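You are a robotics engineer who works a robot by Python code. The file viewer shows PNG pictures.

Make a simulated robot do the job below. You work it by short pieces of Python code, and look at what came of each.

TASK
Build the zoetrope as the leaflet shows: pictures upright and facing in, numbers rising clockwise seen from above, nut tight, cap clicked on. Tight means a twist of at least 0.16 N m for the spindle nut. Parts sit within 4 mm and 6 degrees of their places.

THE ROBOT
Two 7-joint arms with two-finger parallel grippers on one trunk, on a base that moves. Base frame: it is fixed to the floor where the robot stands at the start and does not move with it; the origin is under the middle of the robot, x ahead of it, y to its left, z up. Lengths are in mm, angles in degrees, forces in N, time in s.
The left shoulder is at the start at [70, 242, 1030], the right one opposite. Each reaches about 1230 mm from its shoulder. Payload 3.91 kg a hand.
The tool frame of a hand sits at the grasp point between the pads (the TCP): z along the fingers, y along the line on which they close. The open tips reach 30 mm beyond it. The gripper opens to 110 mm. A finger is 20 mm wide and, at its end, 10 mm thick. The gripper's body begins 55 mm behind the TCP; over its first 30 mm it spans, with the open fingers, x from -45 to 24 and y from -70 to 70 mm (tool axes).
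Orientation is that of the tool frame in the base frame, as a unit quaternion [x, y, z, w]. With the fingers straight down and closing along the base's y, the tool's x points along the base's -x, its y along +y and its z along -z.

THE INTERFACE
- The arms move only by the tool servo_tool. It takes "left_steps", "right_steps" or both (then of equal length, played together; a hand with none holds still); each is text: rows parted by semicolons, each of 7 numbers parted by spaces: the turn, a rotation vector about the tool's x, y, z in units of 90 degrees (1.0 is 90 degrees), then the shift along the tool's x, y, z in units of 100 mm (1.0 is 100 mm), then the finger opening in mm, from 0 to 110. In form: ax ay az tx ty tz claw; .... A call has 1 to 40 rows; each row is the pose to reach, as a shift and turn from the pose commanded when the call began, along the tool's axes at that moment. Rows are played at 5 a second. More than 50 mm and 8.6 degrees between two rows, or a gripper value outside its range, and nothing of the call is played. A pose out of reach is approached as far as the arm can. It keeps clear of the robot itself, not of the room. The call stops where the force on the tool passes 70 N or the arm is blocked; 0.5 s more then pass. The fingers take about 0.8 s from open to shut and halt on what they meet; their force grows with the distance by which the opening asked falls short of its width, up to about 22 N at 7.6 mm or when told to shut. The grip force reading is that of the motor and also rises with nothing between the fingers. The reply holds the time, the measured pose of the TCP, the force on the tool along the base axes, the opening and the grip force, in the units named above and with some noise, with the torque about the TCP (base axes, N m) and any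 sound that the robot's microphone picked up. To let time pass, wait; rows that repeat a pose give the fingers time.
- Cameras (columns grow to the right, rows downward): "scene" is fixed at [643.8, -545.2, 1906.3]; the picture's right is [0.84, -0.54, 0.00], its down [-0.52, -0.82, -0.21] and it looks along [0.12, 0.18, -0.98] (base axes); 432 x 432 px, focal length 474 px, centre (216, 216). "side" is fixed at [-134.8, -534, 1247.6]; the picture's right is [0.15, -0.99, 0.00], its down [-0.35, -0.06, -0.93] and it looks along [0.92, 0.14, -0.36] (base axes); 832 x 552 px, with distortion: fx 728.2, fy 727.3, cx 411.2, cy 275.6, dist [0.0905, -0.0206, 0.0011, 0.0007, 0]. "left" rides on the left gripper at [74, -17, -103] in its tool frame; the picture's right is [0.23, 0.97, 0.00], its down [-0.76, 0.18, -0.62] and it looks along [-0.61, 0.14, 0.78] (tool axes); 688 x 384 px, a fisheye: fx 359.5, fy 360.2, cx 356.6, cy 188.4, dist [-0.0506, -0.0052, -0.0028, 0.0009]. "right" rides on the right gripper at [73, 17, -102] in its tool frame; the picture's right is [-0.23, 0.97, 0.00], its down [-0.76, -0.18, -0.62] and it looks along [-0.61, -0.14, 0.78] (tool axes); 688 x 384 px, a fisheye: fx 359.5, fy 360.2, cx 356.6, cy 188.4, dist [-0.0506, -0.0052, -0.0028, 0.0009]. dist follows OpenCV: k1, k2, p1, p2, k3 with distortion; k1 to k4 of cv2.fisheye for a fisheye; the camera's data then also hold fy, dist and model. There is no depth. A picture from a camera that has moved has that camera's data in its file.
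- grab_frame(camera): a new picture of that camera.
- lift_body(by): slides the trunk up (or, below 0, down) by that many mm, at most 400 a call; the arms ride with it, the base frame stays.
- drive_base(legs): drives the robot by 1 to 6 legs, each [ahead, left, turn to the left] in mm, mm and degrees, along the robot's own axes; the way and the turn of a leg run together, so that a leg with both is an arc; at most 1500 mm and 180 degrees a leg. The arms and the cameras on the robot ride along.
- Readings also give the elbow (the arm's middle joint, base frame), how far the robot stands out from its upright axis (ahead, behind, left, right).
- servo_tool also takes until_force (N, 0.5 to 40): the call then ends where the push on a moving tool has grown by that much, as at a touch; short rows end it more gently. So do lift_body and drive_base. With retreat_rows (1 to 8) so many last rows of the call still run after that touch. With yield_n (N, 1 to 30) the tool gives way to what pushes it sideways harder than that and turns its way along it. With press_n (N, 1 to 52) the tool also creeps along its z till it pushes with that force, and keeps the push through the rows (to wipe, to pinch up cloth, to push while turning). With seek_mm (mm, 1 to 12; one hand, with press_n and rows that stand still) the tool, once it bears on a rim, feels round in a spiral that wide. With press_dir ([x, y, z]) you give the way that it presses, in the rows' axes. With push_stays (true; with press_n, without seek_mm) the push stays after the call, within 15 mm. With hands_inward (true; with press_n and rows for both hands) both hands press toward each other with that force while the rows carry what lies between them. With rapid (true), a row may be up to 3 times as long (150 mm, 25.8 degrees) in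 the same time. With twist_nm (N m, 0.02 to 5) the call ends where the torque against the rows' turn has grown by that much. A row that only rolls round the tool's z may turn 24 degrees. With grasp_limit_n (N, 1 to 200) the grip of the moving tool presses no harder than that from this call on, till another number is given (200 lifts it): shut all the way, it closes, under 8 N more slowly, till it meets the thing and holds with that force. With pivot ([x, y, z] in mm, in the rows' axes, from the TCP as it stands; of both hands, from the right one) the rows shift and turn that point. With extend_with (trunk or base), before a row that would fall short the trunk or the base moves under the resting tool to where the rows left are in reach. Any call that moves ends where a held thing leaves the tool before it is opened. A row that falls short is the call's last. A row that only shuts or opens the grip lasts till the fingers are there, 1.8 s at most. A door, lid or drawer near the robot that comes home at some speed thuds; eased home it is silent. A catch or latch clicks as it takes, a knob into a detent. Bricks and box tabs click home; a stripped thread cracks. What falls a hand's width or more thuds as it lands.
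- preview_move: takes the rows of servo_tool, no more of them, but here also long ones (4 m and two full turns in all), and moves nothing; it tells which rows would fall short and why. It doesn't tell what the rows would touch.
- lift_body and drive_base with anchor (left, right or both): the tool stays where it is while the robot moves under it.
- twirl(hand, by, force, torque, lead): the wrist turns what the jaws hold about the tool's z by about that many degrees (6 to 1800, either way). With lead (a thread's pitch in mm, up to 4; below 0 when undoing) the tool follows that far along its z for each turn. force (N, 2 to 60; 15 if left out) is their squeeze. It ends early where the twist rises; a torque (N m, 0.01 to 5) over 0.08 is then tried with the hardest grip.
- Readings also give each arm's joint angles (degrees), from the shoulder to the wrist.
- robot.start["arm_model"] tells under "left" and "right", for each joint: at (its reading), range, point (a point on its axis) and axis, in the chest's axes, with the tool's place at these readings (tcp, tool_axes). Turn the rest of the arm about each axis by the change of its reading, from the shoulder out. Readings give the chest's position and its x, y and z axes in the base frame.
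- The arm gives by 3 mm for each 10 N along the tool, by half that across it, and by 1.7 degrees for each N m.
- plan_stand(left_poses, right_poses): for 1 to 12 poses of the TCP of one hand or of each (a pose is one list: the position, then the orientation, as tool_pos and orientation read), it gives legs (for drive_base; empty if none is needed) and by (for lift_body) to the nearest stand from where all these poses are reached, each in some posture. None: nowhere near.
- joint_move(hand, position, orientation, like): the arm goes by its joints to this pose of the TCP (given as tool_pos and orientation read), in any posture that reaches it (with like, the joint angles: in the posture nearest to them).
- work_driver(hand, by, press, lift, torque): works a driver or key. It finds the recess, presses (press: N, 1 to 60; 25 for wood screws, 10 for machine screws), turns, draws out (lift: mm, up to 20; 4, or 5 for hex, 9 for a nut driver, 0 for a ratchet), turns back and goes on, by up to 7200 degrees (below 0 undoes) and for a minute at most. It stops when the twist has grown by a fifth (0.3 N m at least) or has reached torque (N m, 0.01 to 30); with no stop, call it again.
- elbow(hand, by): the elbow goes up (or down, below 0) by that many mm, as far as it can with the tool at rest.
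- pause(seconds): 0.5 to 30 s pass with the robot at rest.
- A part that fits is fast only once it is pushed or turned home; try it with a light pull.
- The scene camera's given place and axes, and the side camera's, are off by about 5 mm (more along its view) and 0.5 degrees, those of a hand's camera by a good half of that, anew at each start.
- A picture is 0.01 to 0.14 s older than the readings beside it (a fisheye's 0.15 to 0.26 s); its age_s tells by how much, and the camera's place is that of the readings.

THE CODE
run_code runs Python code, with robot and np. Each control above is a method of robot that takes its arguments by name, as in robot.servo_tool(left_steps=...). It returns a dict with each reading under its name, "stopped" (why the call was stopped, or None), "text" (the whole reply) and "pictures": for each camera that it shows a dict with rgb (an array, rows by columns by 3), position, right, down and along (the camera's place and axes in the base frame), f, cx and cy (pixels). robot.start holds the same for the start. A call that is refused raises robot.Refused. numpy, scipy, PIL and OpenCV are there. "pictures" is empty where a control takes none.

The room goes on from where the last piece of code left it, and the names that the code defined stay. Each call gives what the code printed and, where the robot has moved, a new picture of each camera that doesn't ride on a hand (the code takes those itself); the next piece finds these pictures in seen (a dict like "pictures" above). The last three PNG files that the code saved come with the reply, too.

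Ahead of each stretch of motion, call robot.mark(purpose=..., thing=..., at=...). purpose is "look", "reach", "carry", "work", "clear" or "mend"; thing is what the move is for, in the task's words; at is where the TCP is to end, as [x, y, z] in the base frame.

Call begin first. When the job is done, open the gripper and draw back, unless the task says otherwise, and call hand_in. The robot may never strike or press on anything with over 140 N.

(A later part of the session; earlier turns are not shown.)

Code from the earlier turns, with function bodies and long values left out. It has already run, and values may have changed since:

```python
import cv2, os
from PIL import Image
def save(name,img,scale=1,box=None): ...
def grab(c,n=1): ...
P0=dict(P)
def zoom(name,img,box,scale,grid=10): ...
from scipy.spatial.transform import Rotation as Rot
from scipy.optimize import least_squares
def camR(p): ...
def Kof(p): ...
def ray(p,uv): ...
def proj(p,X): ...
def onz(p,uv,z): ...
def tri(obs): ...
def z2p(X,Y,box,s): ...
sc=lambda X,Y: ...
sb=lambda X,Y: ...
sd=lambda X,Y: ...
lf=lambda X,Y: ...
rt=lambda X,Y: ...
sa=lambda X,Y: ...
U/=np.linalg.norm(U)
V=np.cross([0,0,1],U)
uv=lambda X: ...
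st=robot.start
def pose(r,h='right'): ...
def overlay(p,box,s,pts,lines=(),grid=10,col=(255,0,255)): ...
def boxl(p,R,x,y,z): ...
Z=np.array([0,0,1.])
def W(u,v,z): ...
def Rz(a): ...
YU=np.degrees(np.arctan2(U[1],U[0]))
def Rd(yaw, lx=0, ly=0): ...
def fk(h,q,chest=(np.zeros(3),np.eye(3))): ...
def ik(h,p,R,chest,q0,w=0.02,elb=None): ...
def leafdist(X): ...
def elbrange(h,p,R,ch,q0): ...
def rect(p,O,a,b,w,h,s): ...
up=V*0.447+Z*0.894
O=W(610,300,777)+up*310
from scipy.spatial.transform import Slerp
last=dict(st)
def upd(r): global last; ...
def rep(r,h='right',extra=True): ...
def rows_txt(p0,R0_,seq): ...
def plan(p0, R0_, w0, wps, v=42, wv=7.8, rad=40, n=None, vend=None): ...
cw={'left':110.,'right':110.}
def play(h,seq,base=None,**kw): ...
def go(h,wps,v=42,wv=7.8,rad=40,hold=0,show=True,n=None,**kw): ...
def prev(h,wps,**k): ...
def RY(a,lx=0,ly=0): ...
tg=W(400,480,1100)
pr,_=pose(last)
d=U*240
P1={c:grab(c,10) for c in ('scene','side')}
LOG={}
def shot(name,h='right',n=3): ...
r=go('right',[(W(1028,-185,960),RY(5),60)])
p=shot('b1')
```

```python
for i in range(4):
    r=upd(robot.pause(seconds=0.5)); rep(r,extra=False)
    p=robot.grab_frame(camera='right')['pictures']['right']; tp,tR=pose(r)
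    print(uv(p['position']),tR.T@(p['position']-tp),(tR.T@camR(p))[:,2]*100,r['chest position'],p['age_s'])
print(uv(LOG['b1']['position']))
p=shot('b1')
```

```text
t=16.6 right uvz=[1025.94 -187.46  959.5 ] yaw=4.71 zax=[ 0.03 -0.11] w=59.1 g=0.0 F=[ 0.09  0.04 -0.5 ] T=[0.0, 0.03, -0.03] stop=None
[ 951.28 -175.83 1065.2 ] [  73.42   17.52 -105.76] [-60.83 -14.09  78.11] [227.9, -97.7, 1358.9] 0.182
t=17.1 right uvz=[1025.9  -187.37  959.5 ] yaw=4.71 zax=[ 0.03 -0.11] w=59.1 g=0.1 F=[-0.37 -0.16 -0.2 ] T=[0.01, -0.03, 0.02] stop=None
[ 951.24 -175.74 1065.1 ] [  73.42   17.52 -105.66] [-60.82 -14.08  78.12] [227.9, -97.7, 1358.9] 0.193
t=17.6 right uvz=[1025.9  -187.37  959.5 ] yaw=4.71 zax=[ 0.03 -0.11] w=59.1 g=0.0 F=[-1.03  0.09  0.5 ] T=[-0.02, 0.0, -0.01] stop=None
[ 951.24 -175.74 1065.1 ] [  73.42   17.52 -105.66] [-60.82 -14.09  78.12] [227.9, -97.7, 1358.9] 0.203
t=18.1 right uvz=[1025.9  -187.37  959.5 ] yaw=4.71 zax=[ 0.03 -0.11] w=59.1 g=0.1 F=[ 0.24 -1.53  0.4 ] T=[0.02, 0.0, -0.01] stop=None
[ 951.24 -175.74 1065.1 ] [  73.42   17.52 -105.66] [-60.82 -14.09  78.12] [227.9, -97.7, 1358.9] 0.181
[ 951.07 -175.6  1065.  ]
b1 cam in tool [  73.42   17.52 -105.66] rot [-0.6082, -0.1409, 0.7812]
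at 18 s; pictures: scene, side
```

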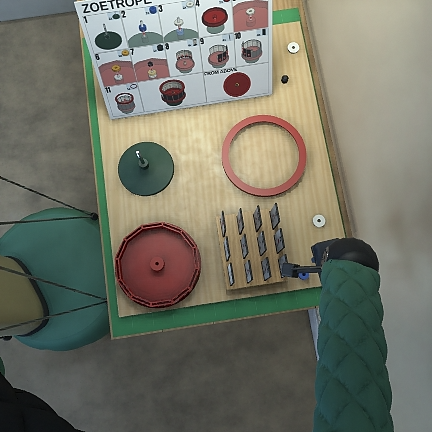

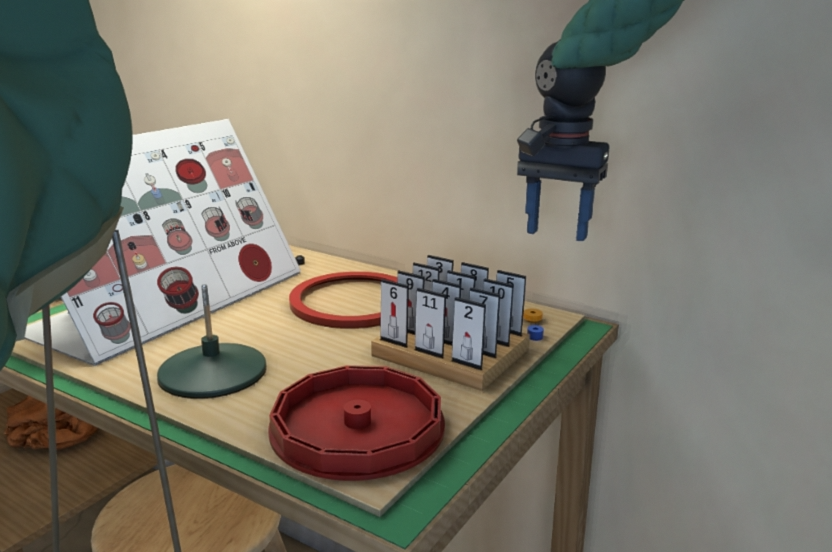

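```python
r=go('right',[(W(1028,-162,865),RY(5),46)],hold=1)
p=shot('b2'); zoom('a.png',p['rgb'],(0,0,688,384),2,20)
zoom('b.png',p['rgb'],(260,20,480,180),6,10)
zoom('c.png',LOG['b1']['rgb'],(260,0,540,180),5,10)
```

```text
t=20.8 right uvz=[1028.14 -160.26  866.6 ] yaw=5.30 zax=[0.11 0.03] w=45.8 g=0.0 F=[-0.24 -0.44  0.5 ] T=[0.03, 0.0, 0.03] stop=None
   q [-65.4, 133.1, 15.6, 106.1, 95.0, -32.2, 63.6] elbow [ 885. -404. 1482.] chest z 1355.6
    ["right joints allow a turn about the tool's z of: [120.0, -230.0]"]
b2 cam in tool [  73.85   16.13 -104.04] rot [-0.6053, -0.1401, 0.7836]
at 21 s; pictures: scene, side, a.png, b.png, c.png
```

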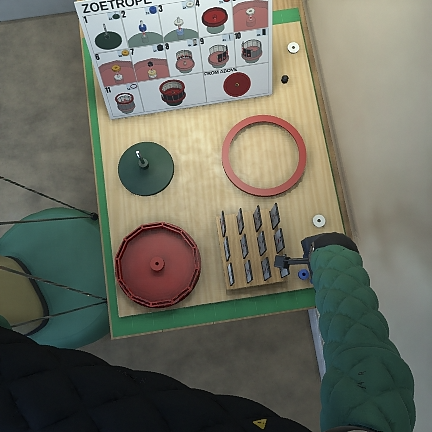

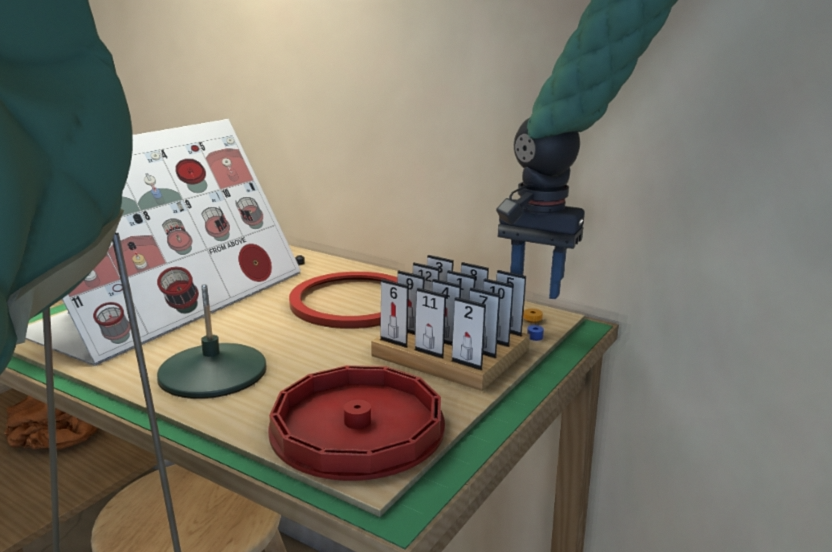

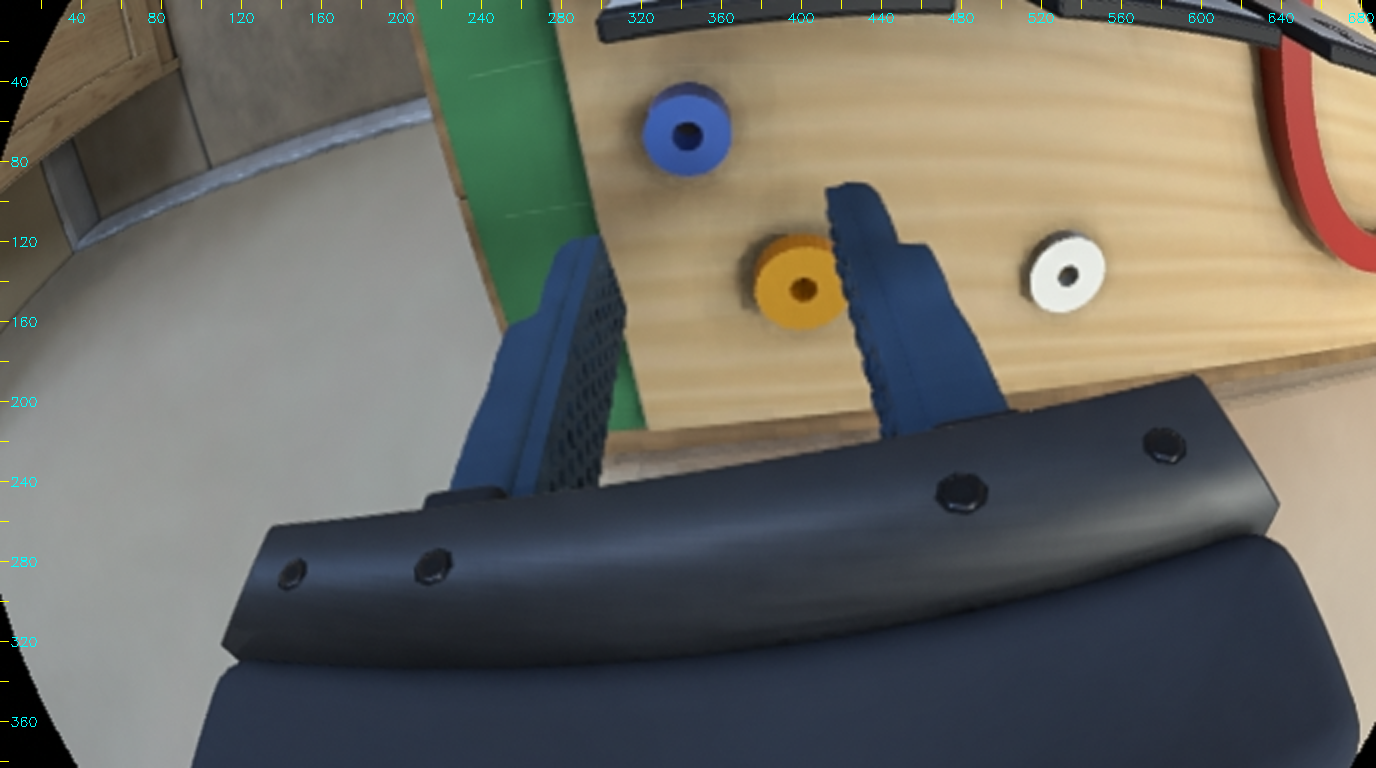

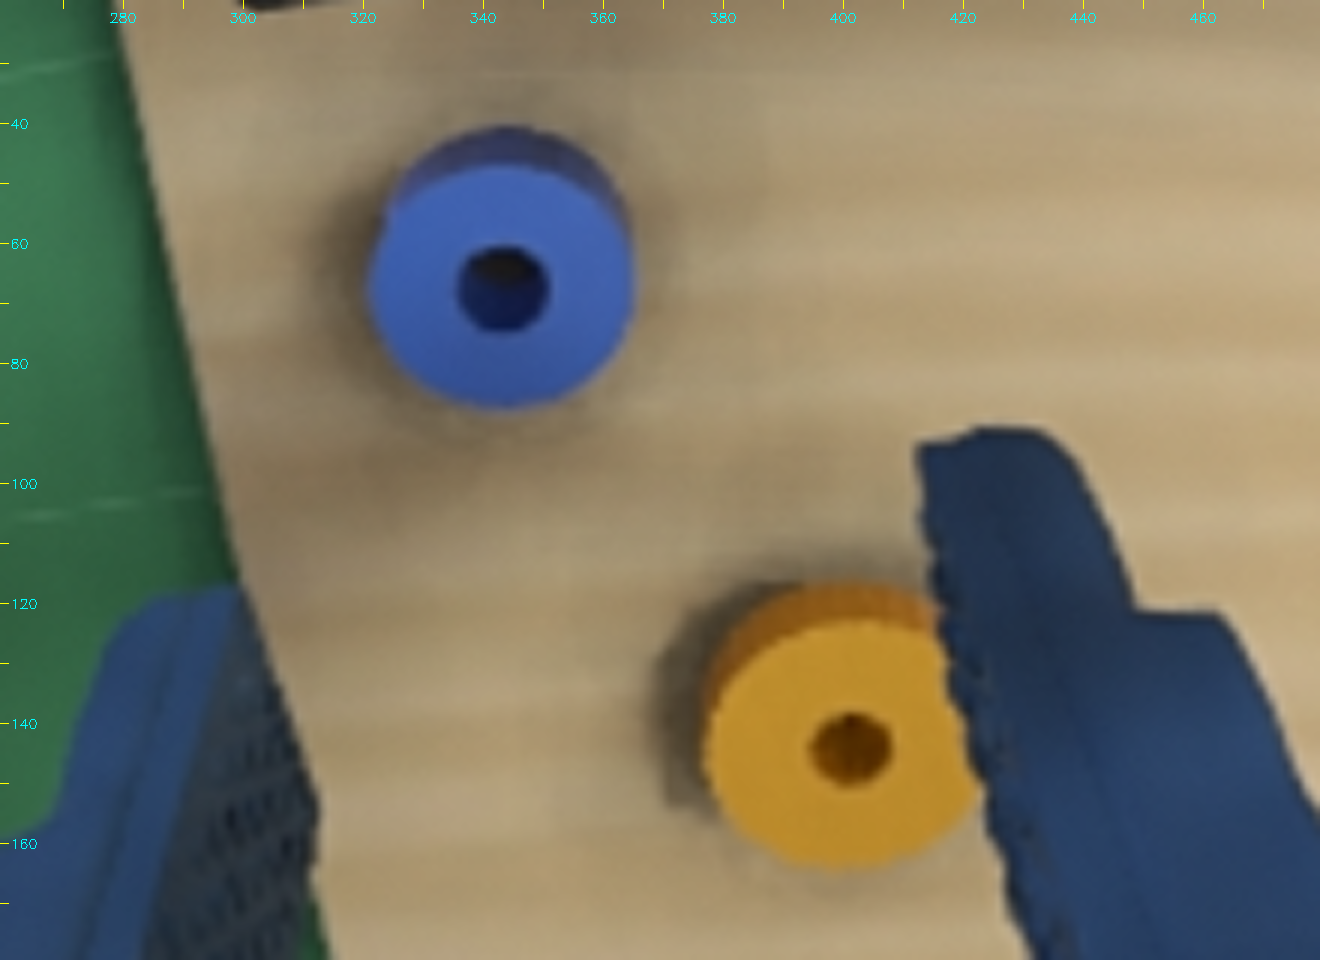

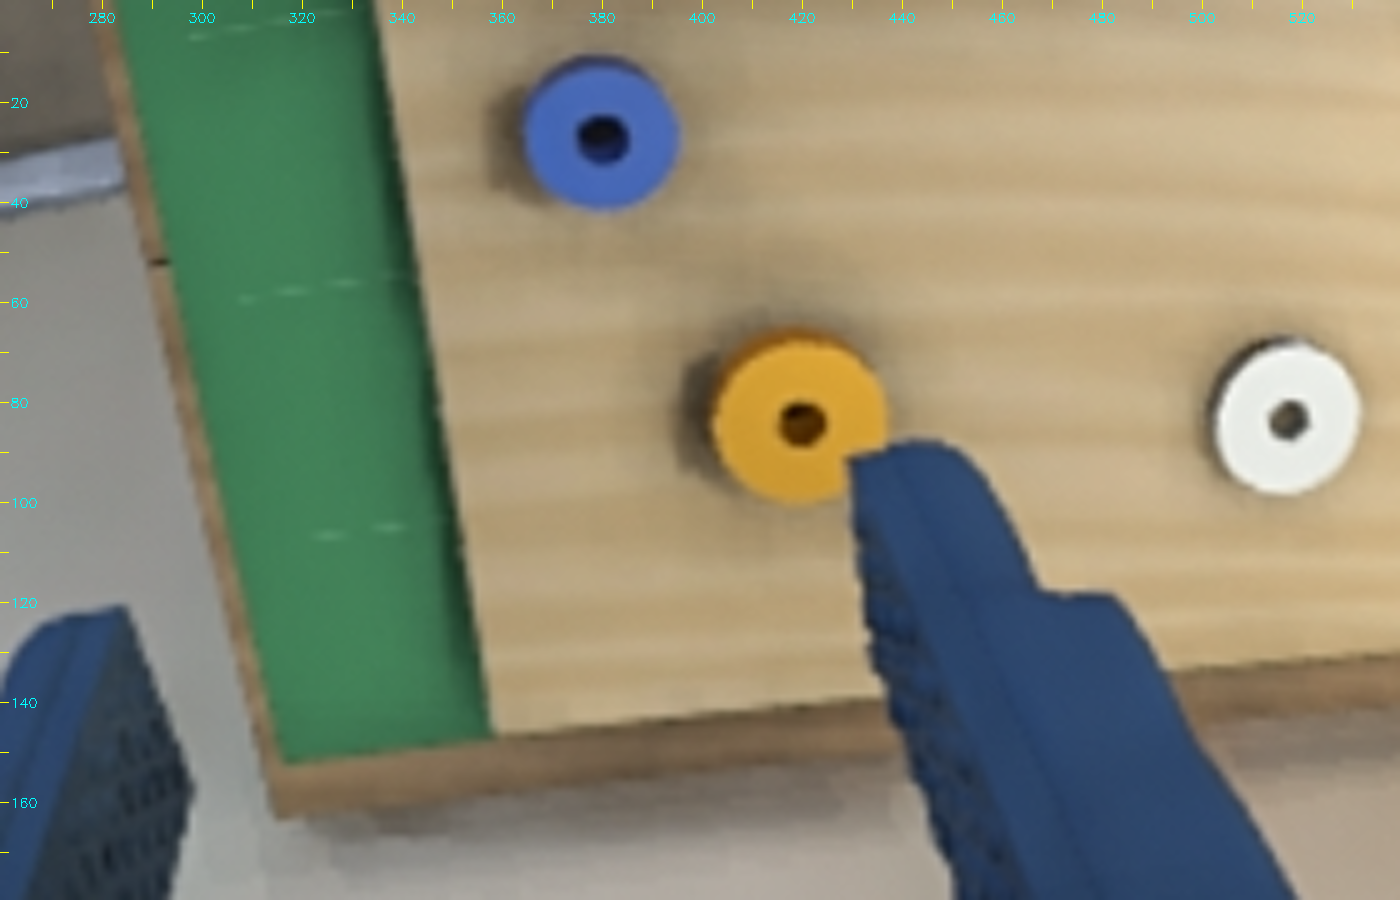

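```python
def mount(az,ti):
    a=np.radians(az); t=np.radians(ti)
    al=np.array([-np.cos(a)*np.sin(t),-np.sin(a)*np.sin(t),np.cos(t)]); ri=np.array([-np.sin(a),np.cos(a),0]); return np.array([ri,np.cross(al,ri),al]).T
MN={'right':(np.array([73.5,17,-102.5]),mount(13.1,38.5)),'left':(np.array([73.5,-17,-102.5]),mount(-13.1,38.5))}
def toolof(p,h='right'):
    R=camR(p)@MN[h][1].T; return p['position']-R@MN[h][0],R
CAL={'right':np.zeros(6),'left':np.zeros(6)}
def camat(p,tp,tR,cal,h='right'):
    R=tR@Rot.from_rotvec(cal[3:6],degrees=True).as_matrix()@MN[h][1]
    q=dict(p); q.update(position=tp+tR@(MN[h][0]+cal[:3]),right=R[:,0],down=R[:,1],along=R[:,2]); return q
def cc(p,h='right',cal=None): return camat(p,*toolof(p,h),CAL[h] if cal is None else cal,h)
def ct(p,h='right',cal=None): return camat(p,np.zeros(3),np.eye(3),CAL[h] if cal is None else cal,h)
LOG['s']=P0['right']
for n in LOG:
    tp,tR=toolof(LOG[n]); print(n,uv(tp),np.degrees(uv(tR[:,2])[:2]),np.degrees(np.arctan2(-tR[1,0],-tR[0,0]))-YU)
FING=[([10,-55,30],(232.8,134.5)),([-10,-55,30],(248.6,168.1)),([10,55,30],(486.8,81.8)),([-10,55,30],(489.2,122.4)),
([10,-29.7,30],(284.5,120.5)),([-10,-29.7,30],(298.3,157.5)),([10,29.7,30],(428.7,91.1)),
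([10,-22.9,30],(299.5,117)),([-10,-22.9,30],(312.8,153.7)),([10,22.9,30],(412.2,93.3))]
def ff(c):
    q=ct(LOG['b1'],cal=c); return np.r_[np.concatenate([proj(q,X)-np.array(u) for X,u in FING]),c[:3]/3*0.5,c[3:]/0.3*0.5]
s=least_squares(ff,np.zeros(6)); print(s.x,s.fun[:20].reshape(-1,2))
zoom('a.png',LOG['hi']['rgb'],(0,0,688,384),2,20)
zoom('b.png',LOG['b2']['rgb'],(480,0,688,180),6,10)
```

```text
hi [1048.13 -419.36 1357.28] [-0.16 -0.01] 23.510485891284365
b1 [1026.18 -186.79  962.83] [ 0.16 -0.11] 4.740201605066034
b2 [1027.73 -161.03  868.03] [0.04 0.14] 5.2381162864589506
s [ 806.6  -419.18 1027.51] [-0.09  0.07] 23.627552893583104
[-2.69 -2.39  2.41  0.08 -0.63 -0.2 ] [[-0.92 -1.25]
 [ 0.04  1.03]
 [ 0.39 -0.33]
 [-0.03  0.99]
 [ 0.24 -0.83]
 [ 1.02  0.73]
 [-1.13 -0.65]
 [ 0.61 -0.99]
 [ 1.1   1.53]
 [-1.28  0.01]]
at 21 s; pictures: a.png, b.png
```

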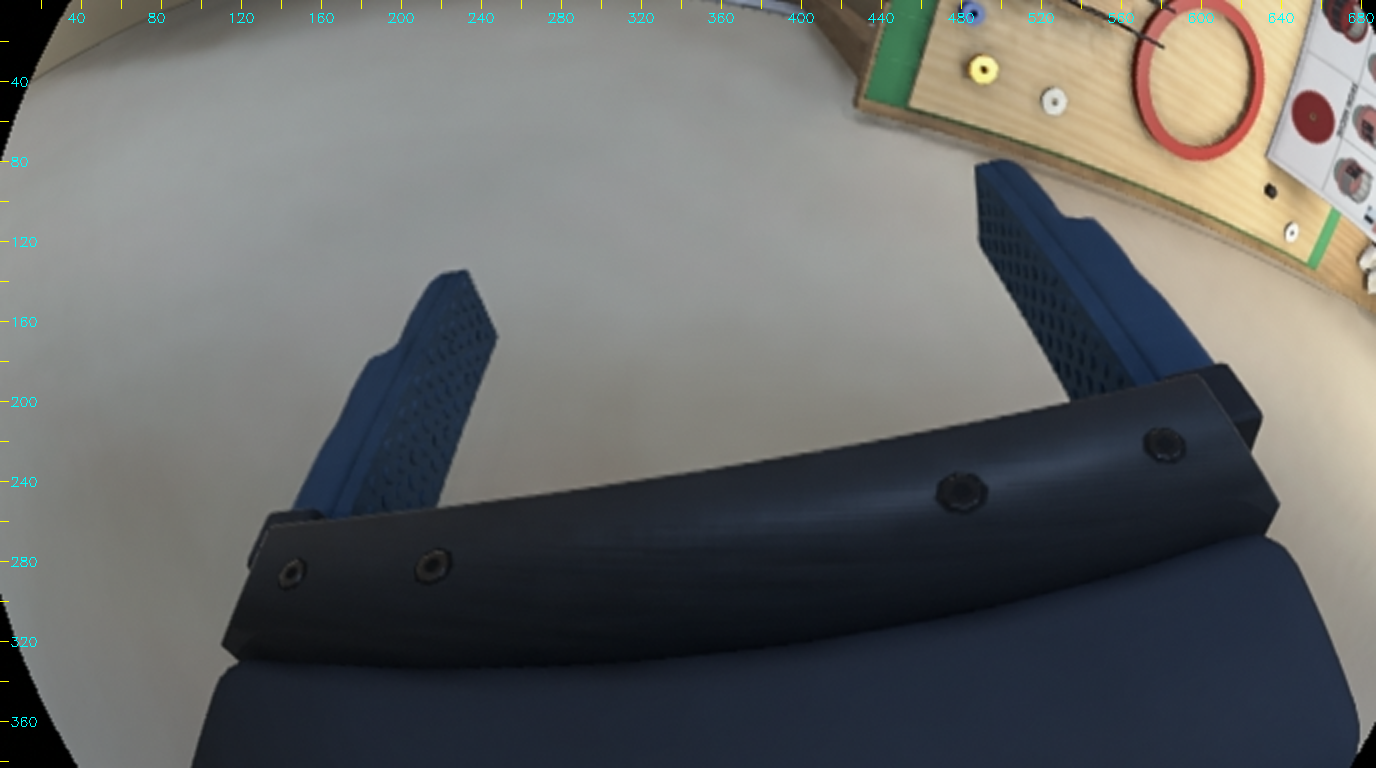

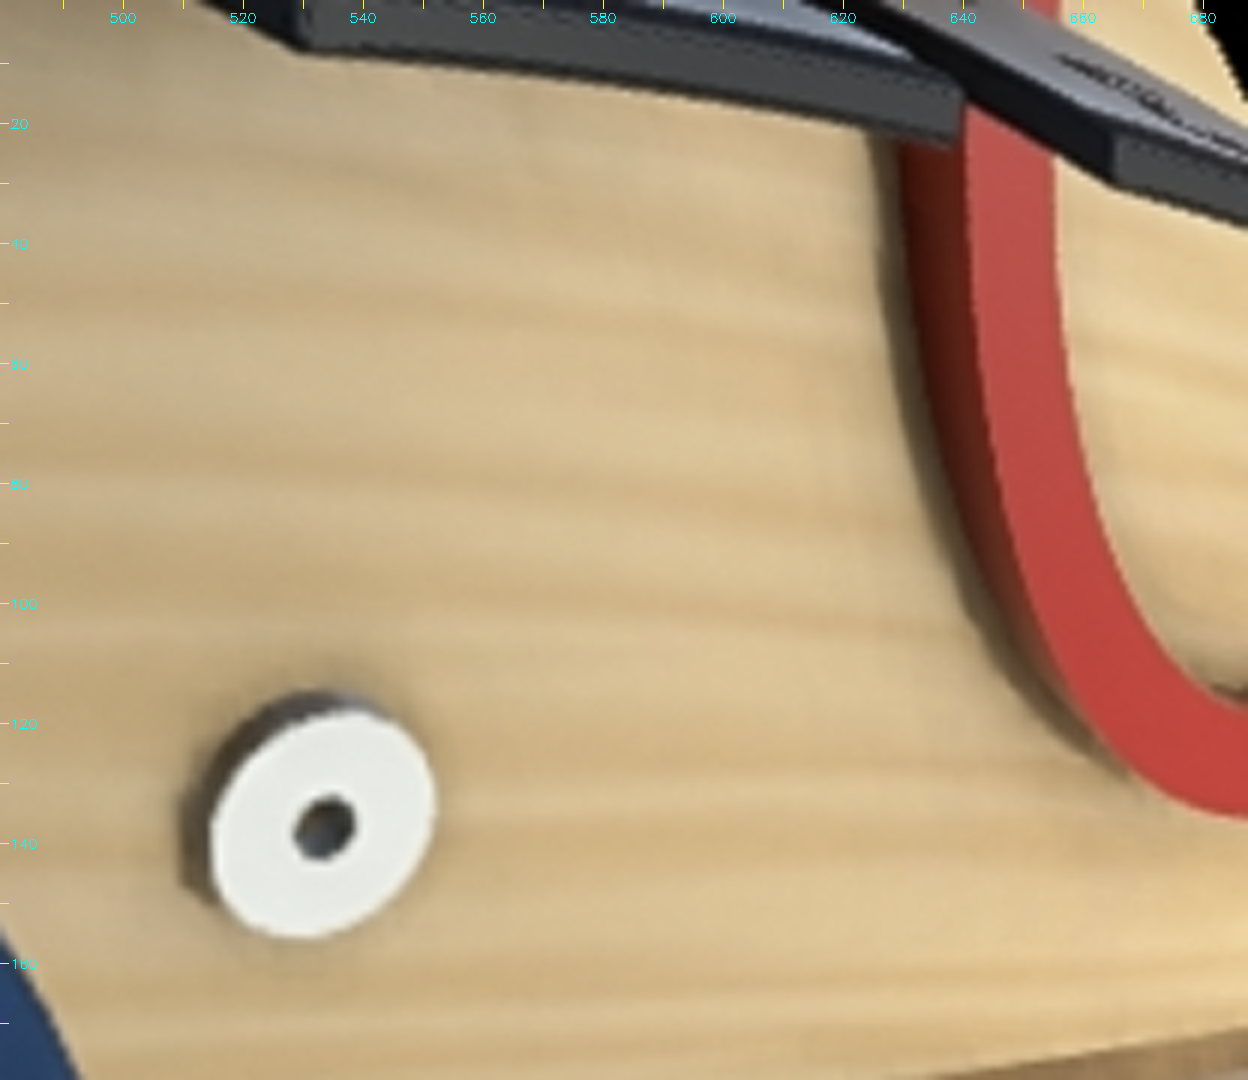

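```python
def blob(p,u,r,chan=None,frac=0.6,s=6):
    x0,y0=int(round(u[0]))-int(r*2)-2,int(round(u[1]))-int(r*2)-2; n=2*(int(r*2)+2)+1
    im=cv2.copyMakeBorder(p['rgb'],40,40,40,40,cv2.BORDER_REPLICATE)[y0+40:y0+40+n,x0+40:x0+40+n].astype(np.float32)
    g=im.max(2) if chan is None else im[...,chan]
    g=cv2.resize(g,None,fx=s,fy=s,interpolation=cv2.INTER_CUBIC)
    yy,xx=np.mgrid[:n*s,:n*s]; X=x0+(xx+0.5)/s-0.5; Y=y0+(yy+0.5)/s-0.5
    d=np.hypot(X-u[0],Y-u[1]); hi=np.median(g[(d>r*1.35)&(d<r*1.8)]); lo=np.percentile(g[d<r*0.7],70)
    m=((g<lo+(hi-lo)*frac)&(d<r*1.6)).astype(np.uint8)
    k,lab,stt,_=cv2.connectedComponentsWithStats(m); j=1+np.argmax(stt[1:,4]); m=lab==j
    return np.array([X[m].mean(),Y[m].mean()])
OBS=[]  # (view,point,pixel,sigma)
def ob(v,n,u,sg=0.5): 
    OBS[:]=[o for o in OBS if not(o[0]==v and o[1]==n)]; OBS.append((v,n,np.array(u,float),sg))
LOG['scene']=P1['scene']; LOG['side']=P1['side']; LOG['L0']=P0['left']
for v,n,u,r in [('b1','blue',(380.1,27.5),5),('b1','nut',(419.9,84.3),4.5),('b1','w1',(517.3,83.5),4),('b2','blue',(343.3,67.7),7.5),('b2','nut',(401.3,144.5),6.5),('b2','w1',(533.7,137.3),5),
  ('hi','blue',(485.5,6),2),('hi','nut',(491.5,34.5),2),('hi','w1',(527,50.5),1.7),('hi','w2',(645.5,115.5),1.2),('s','hub',(644.5,20.5),2),
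  ('scene','blue',sc(815,1017)[1],1.6),('scene','nut',sc(895,957)[1],1.6),('scene','w1',sc(876,802)[1],1.6),('scene','w2',sc(773,110)[1],1.5),('scene','hub',sc(228,974)[1],1.7),
  ('L0','nut',lf(103,22)[1],1.6),('L0','w1',lf(172,68)[1],1.7)]:
    c=blob(LOG[v],u,r); print(v,n,c,c-np.array(u)); ob(v,n,c,0.25)
for v,n,u in [('b1','bc',(358.7,146.5)),('b2','bc',(323.5,213.5)),('hi','bc',(454.5,52.5)),('scene','bc',sc(1017,1043)[1]),('b1','mc',(316.1,151.9)),('hi','mc',(431.5,48.5)),
 ('hi','fa',(656,57.5)),('scene','fa',sc(548,258)[1]),('side','fa',sa(1022,610)[1]),('L0','fa',lf(670,160)[1]),
 ('hi','cap',(634.5,94.5)),('s','cap',rt(1314,504)[1]),('scene','cap',sc(739,236)[1]),('side','cap',sa(1201,597)[1]),('L0','cap',lf(583,290)[1]),('s','w2',rt(1325,525)[1]),
 ('side','hub',sd(869,547)[1]),('side','blue',sb(1114,592)[1]),('side','nut',sb(1098,493)[1]),
 ('scene','spin',sc(150,528)[1]),('side','spin',sd(258,63)[1]),('scene','boss',sc(173,572)[1]),('side','boss',sd(280,270)[1]),
 ('scene','leafL',sc(46,397)[1]),('side','leafL',sa(381,1016)[1]),('scene','leafR',sc(688,298)[1]),('side','leafR',sa(1199,650)[1]),('L0','leafR',lf(573,218)[1]),('hi','leafR',(633,78)),
 ('scene','c5R',sc(759,1020)[1]),('side','c5R',sb(1056,281)[1]),('b2','c5R',(301,14)),('scene','c2R',sc(532,1060)[1]),('side','c2R',sb(812,455)[1]),('scene','c6L',sc(490,765)[1]),('side','c6L',sb(187,300)[1]),
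 ('scene','n8',sc(268,106)[1]),('side','n8',sa(588,424)[1]),('L0','n8',lf(1004,79)[1]),('scene','n10',sc(551,64)[1]),('side','n10',sa(904,333)[1]),('L0','n10',lf(760,338)[1])]:
    ob(v,n,u,1.5 if (v,n)==('b2','c5R') else 0.7)
CAL.update(scene=np.zeros(6),side=np.zeros(6))
def kind(v): return v if v in('scene','side') else ('left' if v.startswith('L') else 'right')
def fixcam(p,c):
    R=Rot.from_rotvec(c[3:],degrees=True).as_matrix()@camR(p); q=dict(p); q.update(position=p['position']+c[:3],right=R[:,0],down=R[:,1],along=R[:,2]); return q
def view(v,cal=None):
    cal=cal or CAL; k=kind(v)
    return fixcam(LOG[v],cal[k]) if k in('scene','side') else cc(LOG[v],k,cal[k])
PT={}
def ba(fw=1.0,verbose=True):
    names=sorted({o[1] for o in OBS if sum(q[1]==o[1] for q in OBS)>1}); ks=['right','left','scene','side']; ix={n:i for i,n in enumerate(names)}
    vs=sorted({o[0] for o in OBS}); byv={v:[o for o in OBS if o[0]==v and o[1] in ix] for v in vs}; byv={v:o for v,o in byv.items() if o}
    x0=np.r_[np.concatenate([CAL[k] for k in ks]),0,0,np.concatenate([tri([(view(o[0]),o[2]) for o in OBS if o[1]==n])[0] for n in names])]
    FX=np.array([f[0] for f in FING],float); FU=np.array([f[1] for f in FING])
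    def f(x,det=False):
        cal={k:x[6*i:6*i+6] for i,k in enumerate(ks)}; X=x[26:].reshape(-1,3); e=[]
        for v,o in byv.items():
            d=proj(view(v,cal),X[[ix[q[1]] for q in o]])-np.array([q[2] for q in o])
            if det: print(v,{q[1]:tuple(np.round(a,1).tolist()) for q,a in zip(o,d)})
            e.append((d/np.array([q[3] for q in o])[:,None]).ravel())
        F=FX+np.c_[np.sign(FX[:,0])*x[24],np.sign(FX[:,1])*x[25],0*FX[:,0]]
        d=proj(ct(LOG['b1'],cal=cal['right']),F)-FU
        if det: print('fing',np.round(d,1).tolist(),x[24:26])
        e.append(d.ravel()*fw); e.append(x[24:26]/0.5)
        for k in ks: 
            m=1 if k in('scene','side') else 0.6
            e+= [cal[k][:3]/(5*m),cal[k][3:]/(0.5*m)]
        return np.concatenate(e)
    s=least_squares(f,x0,loss='soft_l1',f_scale=2); x=s.x
    for i,k in enumerate(ks): CAL[k]=x[6*i:6*i+6]
    cov=np.linalg.inv(s.jac.T@s.jac); sd_=np.sqrt(np.diag(cov))
    for n in names: PT[n]=x[26+3*ix[n]:29+3*ix[n]]
    if verbose: f(x,True)
    print({k:np.round(v,2).tolist() for k,v in CAL.items()},'sd right',sd_[:6])
    print({n:np.round(uv(PT[n]),1).tolist() for n in names})
ba()
```

```text
b1 blue [380.1   27.29] [ 0.   -0.21]
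b1 nut [419.96  84.38] [0.06 0.08]
b1 w1 [517.37  83.66] [0.07 0.16]
b2 blue [343.36  67.78] [0.06 0.08]
b2 nut [401.52 144.33] [ 0.22 -0.17]
b2 w1 [533.74 137.58] [0.04 0.28]
hi blue [486.44   6.41] [0.94 0.41]
hi nut [491.52  34.38] [ 0.02 -0.12]
hi w1 [526.93  50.59] [-0.07  0.09]
hi w2 [645.58 115.97] [0.08 0.47]
s hub [644.57  20.64] [0.07 0.14]
scene blue [303.4  273.85] [0.15 0.1 ]
scene nut [323.49 258.6 ] [ 0.24 -0.15]
scene w1 [318.55 220.16] [0.05 0.16]
scene w2 [292.99  46.95] [ 0.24 -0.05]
scene hub [156.55 263.12] [0.05 0.12]
L0 nut [51.25 10.95] [0.25 0.45]
L0 w1 [85.3  33.61] [-0.2   0.11]
L0 {'nut': (-0.0, 0.0), 'w1': (0.0, -0.1), 'fa': (0.0, -0.0), 'cap': (-0.0, 0.2), 'leafR': (0.1, 0.9), 'n8': (-0.2, 0.0), 'n10': (-0.1, -0.2)}
b1 {'blue': (0.0, -0.3), 'nut': (0.1, -0.4), 'w1': (0.2, -0.3), 'bc': (-0.1, -1.0), 'mc': (-0.1, -0.1)}
b2 {'blue': (0.0, 0.1), 'nut': (-0.1, 0.1), 'w1': (-0.2, 0.2), 'bc': (0.5, 0.8), 'c5R': (-0.7, 0.7)}
hi {'blue': (-0.1, 0.1), 'nut': (-0.1, 0.3), 'w1': (0.2, 0.2), 'w2': (0.0, -0.0), 'bc': (-0.8, -0.0), 'mc': (0.2, 0.4), 'fa': (0.3, 0.3), 'cap': (0.9, 0.5), 'leafR': (-0.5, -0.9)}
s {'hub': (-0.1, 0.0), 'cap': (0.0, -0.2), 'w2': (-0.3, 0.2)}
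scene {'blue': (0.1, 0.0), 'nut': (0.1, 0.0), 'w1': (0.1, -0.0), 'w2': (-0.0, -0.0), 'hub': (-0.0, -0.0), 'bc': (-0.2, 0.5), 'fa': (0.1, 0.4), 'cap': (-0.1, 0.7), 'spin': (0.4, 0.3), 'boss': (-0.1, -0.1), 'leafL': (-0.4, -0.3), 'leafR': (-0.7, 0.4), 'c5R': (-0.7, -0.8), 'c2R': (-0.5, -0.7), 'c6L': (-0.1, -0.2), 'n8': (0.1, 0.1), 'n10': (0.1, -0.4)}
side {'fa': (-0.1, 0.1), 'cap': (0.1, 0.3), 'hub': (-0.2, -0.3), 'blue': (0.1, 0.1), 'nut': (0.3, -0.0), 'spin': (-0.2, -0.1), 'boss': (0.1, 0.0), 'leafL': (0.2, 0.1), 'leafR': (0.1, -0.2), 'c5R': (-0.5, 0.2), 'c2R': (0.5, 0.0), 'c6L': (0.1, 0.0), 'n8': (-0.5, -0.1), 'n10': (0.0, -0.0)}
fing [[-0.0, -0.2], [0.2, 0.5], [0.0, -0.2], [-0.2, -0.9], [0.2, 0.3], [0.4, 0.0], [-0.3, -0.4], [0.3, 0.1], [0.2, 0.8], [-0.0, 0.3]] [-0.34  0.8 ]
{'right': [-2.68, -2.49, -0.51, -0.14, -0.18, 0.01], 'left': [-4.79, -0.7, 1.57, -0.2, -0.48, 0.19], 'scene': [0.09, 4.4, 1.51, -0.16, 0.51, -0.44], 'side': [-2.6, -1.07, 1.48, -0.13, 0.35, -0.05]} sd right [0.59 0.24 0.99 0.06 0.07 0.11]
{'bc': [1137.8, -202.6, 768.9], 'blue': [1020.7, -168.5, 782.3], 'boss': [684.1, 152.5, 821.3], 'c2R': [846.2, -171.1, 883.8], 'c5R': [970.2, -168.9, 881.6], 'c6L': [850.5, -8.5, 882.5], 'cap': [1070.5, 333.4, 778.3], 'fa': [941.7, 320.6, 814.3], 'hub': [682.2, -90.0, 796.2], 'leafL': [612.3, 300.1, 772.6], 'leafR': [1029.8, 299.8, 772.3], 'mc': [1144.0, -247.1, 760.3], 'n10': [950.5, 385.4, 925.8], 'n8': [785.6, 383.7, 926.2], 'nut': [1075.0, -140.7, 782.2], 'spin': [683.9, 152.7, 895.5], 'w1': [1084.0, -45.9, 775.2], 'w2': [1112.0, 423.5, 773.6]}
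at 21 s; pictures: none, as the robot has not moved
```

```python
def cur(h='right'): return toolof(robot.grab_frame(camera=h)['pictures'][h],h)
def yawof(R): return (np.degrees(np.arctan2(-R[1,0],-R[0,0]))-YU+180)%360-180
def rep(r,h='right',extra=True):
    p,R=cur(h)
    print(f"t={r['time_s']} {h} uvz={uv(p)} yaw={yawof(R):.2f} zax={np.degrees(uv(R[:,2])[:2])} w={r[h+'_width']} g={r[h+'_grip_force']} F={np.round(uv(np.array(r[h+'_wrist_force'])),1)} T={r[h+'_torque']} stop={r['stopped']}")
    if extra: print('   q',np.round(r[h+'_joint angles']),'elbow',np.round(uv(np.array(r[h+'_elbow']))),'chest z',r['chest position'][2])
    known=('time_s','left_','right_','trunk','robot x','stands','chest','right joints allow','left joints allow')
    o=[l for l in r['text'].split('\n') if not l.startswith(known)]
    if o: print('   ',o)
def go(h,wps,v=42,wv=7.8,rad=40,hold=0,show=True,n=None,**kw):
    b=cur(h)
    seq=plan(*b,cw[h],wps,v,wv,rad,n); seq+= [seq[-1]]*hold
    r=play(h,seq,base=b,**kw)
    if show: rep(r,h,show is True)
    return r
def prev(h,wps,**k):
    p0,R0_=cur(h); seq=plan(p0,R0_,cw[h],wps,**k)
    print(len(seq),robot.preview_move(**{h+'_steps':rows_txt(p0,R0_,seq[:40])})['text'])
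def grip(h,w,n=1,**kw):
    r=upd(robot.servo_tool(**{h+'_steps':'; '.join([f'0 0 0 0 0 0 {w}']*n)},**kw)); cw[h]=w; rep(r,h,False); return r
def shot(name,h='right',n=3):
    p=grab(h,n); p['w']=last[h+'_width']; LOG[name]=p; return p
g=PT['blue'].copy(); g[2]=803
robot.mark(purpose='reach',thing='blue spacer',at=list(g))
r=go('right',[(g+Z*30,RY(5),44),(g,RY(5),44)],v=20,rad=20,hold=1)
p=shot('b3'); zoom('a.png',p['rgb'],(0,0,688,384),2,20)
```

```text
t=22.3 right uvz=[1022.37 -165.61  840.99] yaw=5.09 zax=[0.33 0.23] w=44.4 g=0.1 F=[-0.6 -0.5 -0.6] T=[-0.04, 0.02, 0.01] stop=None
   q [-65. 147.   2. 105. 109. -16.  59.] elbow [ 912. -291. 1508.] chest z 1355.8
    ['right hand out of reach, approached as far as the arm can: row 3 (row 3: joint 1, 2 at its end (1 is at the shoulder); short by 6.0 mm and 0.0 degrees)']
at 22 s; pictures: scene, side, a.png
```

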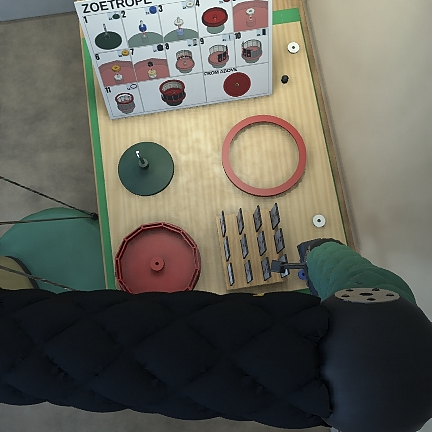

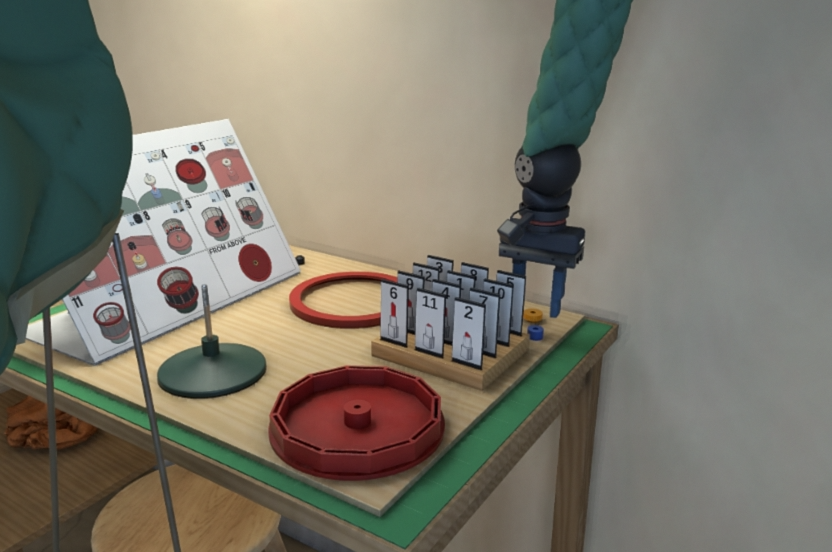

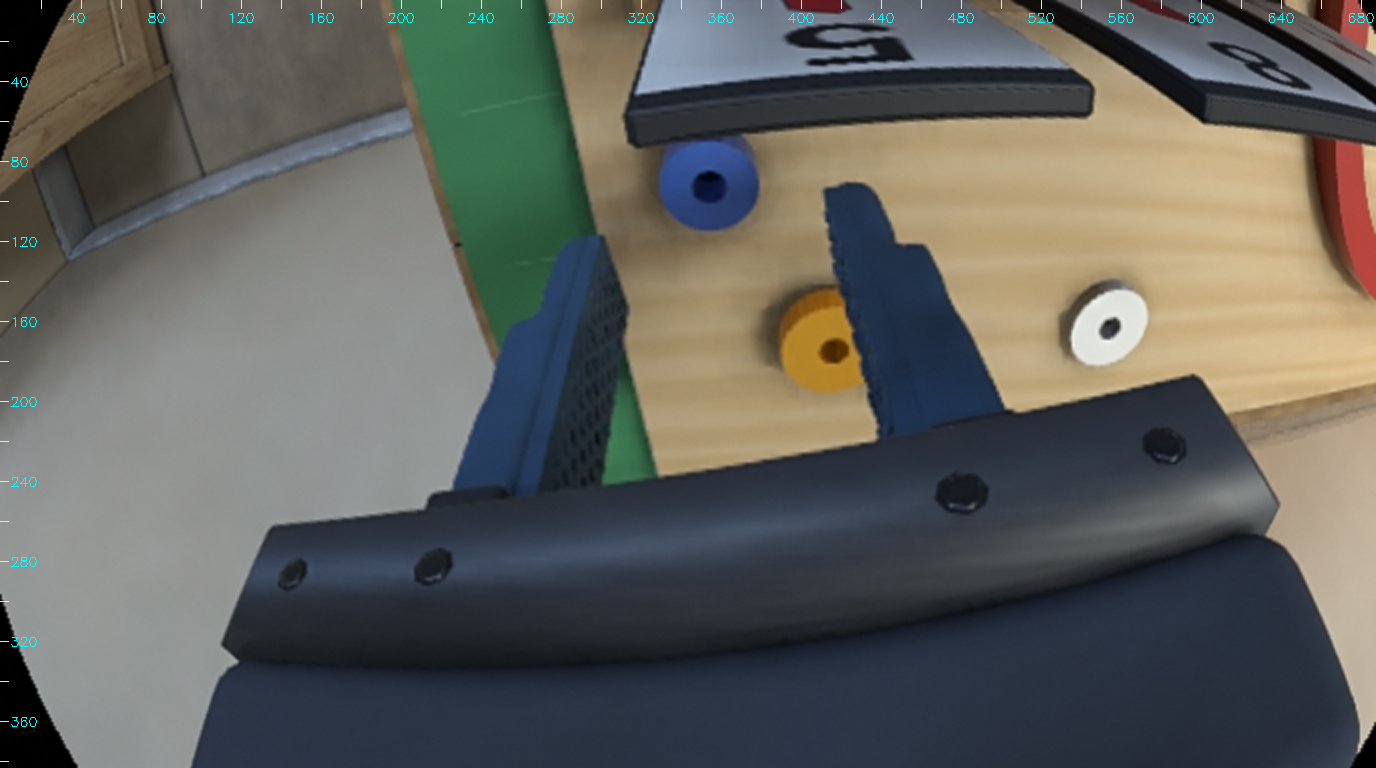

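```python
def chest(): return (np.array(last['chest position'])+np.array([9.3,-4.7,-8.6]),np.array(last['chest axes']).T)
qn=np.array(last['right_joint angles']); print(uv(fk('right',qn,chest())[0]))
for zs,ze,ue in [(960,960,1000),(1000,960,1000),(1000,1000,960)]:
  qa,e,_=ik('right',W(ue,-168,zs),RY(5),chest(),np.array([-56,121,20,111,93,-47,60.]))
  for elb in (1150,1250,1350):
    qb,e2,pts=ik('right',W(ue,-168,ze),RY(5),chest(),np.array([42,65,-66,101,67,-74,59.]),w=0.005,elb=elb)
    path=np.array([uv(fk('right',qa+(qb-qa)*s,chest())[0]) for s in np.linspace(0,1,11)])
    print(np.round(qa),np.round(qb),round(e,1),round(e2,1),'min',np.round(path.min(0)),'max',np.round(path.max(0)))
b=cur()
print(robot.preview_move(right_steps=rows_txt(*b,[(g,RY(5),44)]))['text'])
```

```text
[1028.51 -167.61  840.39]
[-56. 122.  20. 115.  91. -47.  64.] [ 25.  66. -35. 115.  67. -92.  55.] 0.0 0.0 min [ 991. -349.  953.] max [1018. -168. 1005.]
[-56. 122.  20. 115.  91. -47.  64.] [ 52.  74. -70. 115.  74. -80.  60.] 0.0 0.0 min [ 982. -371.  947.] max [1018. -168. 1011.]
[-56. 122.  20. 115.  91. -47.  64.] [  95.   73. -119.  115.   81.  -67.   62.] 0.0 0.0 min [ 959. -399.  919.] max [1018. -168. 1012.]
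[-51. 120.  19. 117.  93. -51.  63.] [ 25.  66. -35. 115.  67. -92.  55.] 0.0 0.0 min [ 991. -338.  956.] max [1014. -168. 1027.]
[-51. 120.  19. 117.  93. -51.  63.] [ 52.  74. -70. 115.  74. -80.  60.] 0.0 0.0 min [ 983. -358.  952.] max [1014. -168. 1033.]
[-51. 120.  19. 117.  93. -51.  63.] [  95.   73. -119.  115.   81.  -67.   62.] 0.0 0.0 min [ 961. -382.  927.] max [1014. -168. 1035.]
[-48. 119.  17. 122.  89. -51.  67.] [ 19.  67. -27. 122.  69. -96.  58.] 0.0 0.0 min [ 956. -299.  995.] max [ 973. -168. 1028.]
[-48. 119.  17. 122.  89. -51.  67.] [ 44.  76. -58. 122.  75. -84.  62.] 0.0 0.0 min [ 952. -316.  993.] max [ 973. -168. 1033.]
[-48. 119.  17. 122.  89. -51.  67.] [  95.   77. -115.  122.   80.  -72.   65.] 0.0 0.0 min [ 933. -348.  970.] max [ 973. -168. 1036.]
right hand would fall short: row 1 (row 1: joint 1, 2 at its end (1 is at the shoulder); short by 38.0 mm and 0.0 degrees; another posture of the arm reaches the last pose; with extend_with the robot looks for a place from which the rows are in reach)
at 22 s; pictures: scene, side
```

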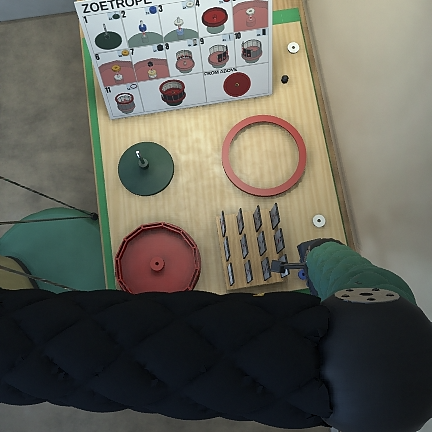

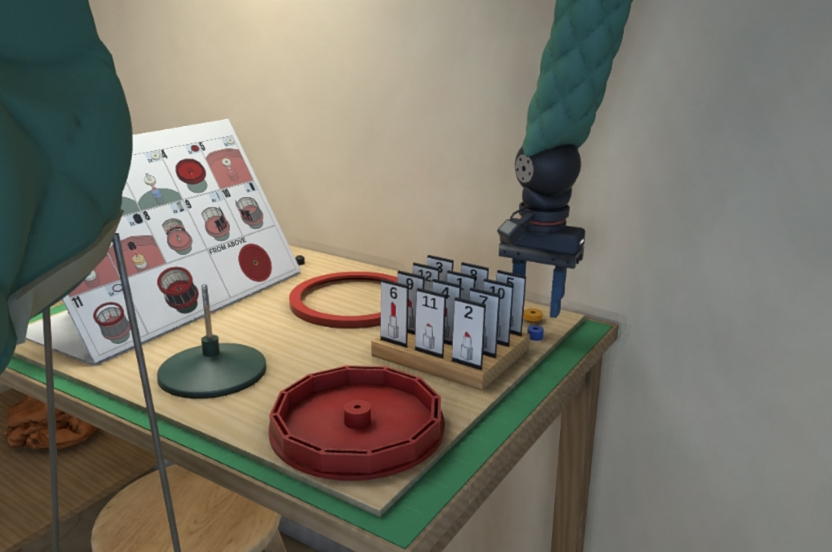

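```python
robot.mark(purpose='mend',thing='arm posture, to reach the blue spacer',at=list(W(1015,-168,960)))
r=go('right',[(W(1015,-168,975),RY(5),44)])
tg=W(1015,-168,960)
r=upd(robot.joint_move(hand='right',position=[float(x) for x in tg],orientation=[float(x) for x in Rot.from_matrix(RY(5)).as_quat()],like=[30,66,-43,113,67,-88,55]))
rep(r)
p=shot('b4'); zoom('a.png',p['rgb'],(0,0,688,384),2,20)
prev('right',[(g+Z*60,RY(5),44),(g,RY(5),44)],v=30)
```

```text
t=23.9 right uvz=[1013.89 -167.54  975.64] yaw=5.22 zax=[-0.3  -0.17] w=44.4 g=0.0 F=[-0.6  0.2  1.1] T=[-0.02, -0.01, -0.05] stop=None
   q [-50. 132.   9. 113. 102. -37.  59.] elbow [ 844. -431. 1565.] chest z 1356.4
t=29.7 right uvz=[1014.76 -168.12  960.65] yaw=4.84 zax=[-0.26  0.06] w=44.4 g=0.2 F=[-0.7 -0.2 -0.6] T=[0.01, 0.01, -0.02] stop=None
   q [ 30.  67. -40. 112.  69. -90.  55.] elbow [ 726. -584. 1172.] chest z 1357.2
8 every row is in reach
at 30 s; pictures: scene, side, a.png
```

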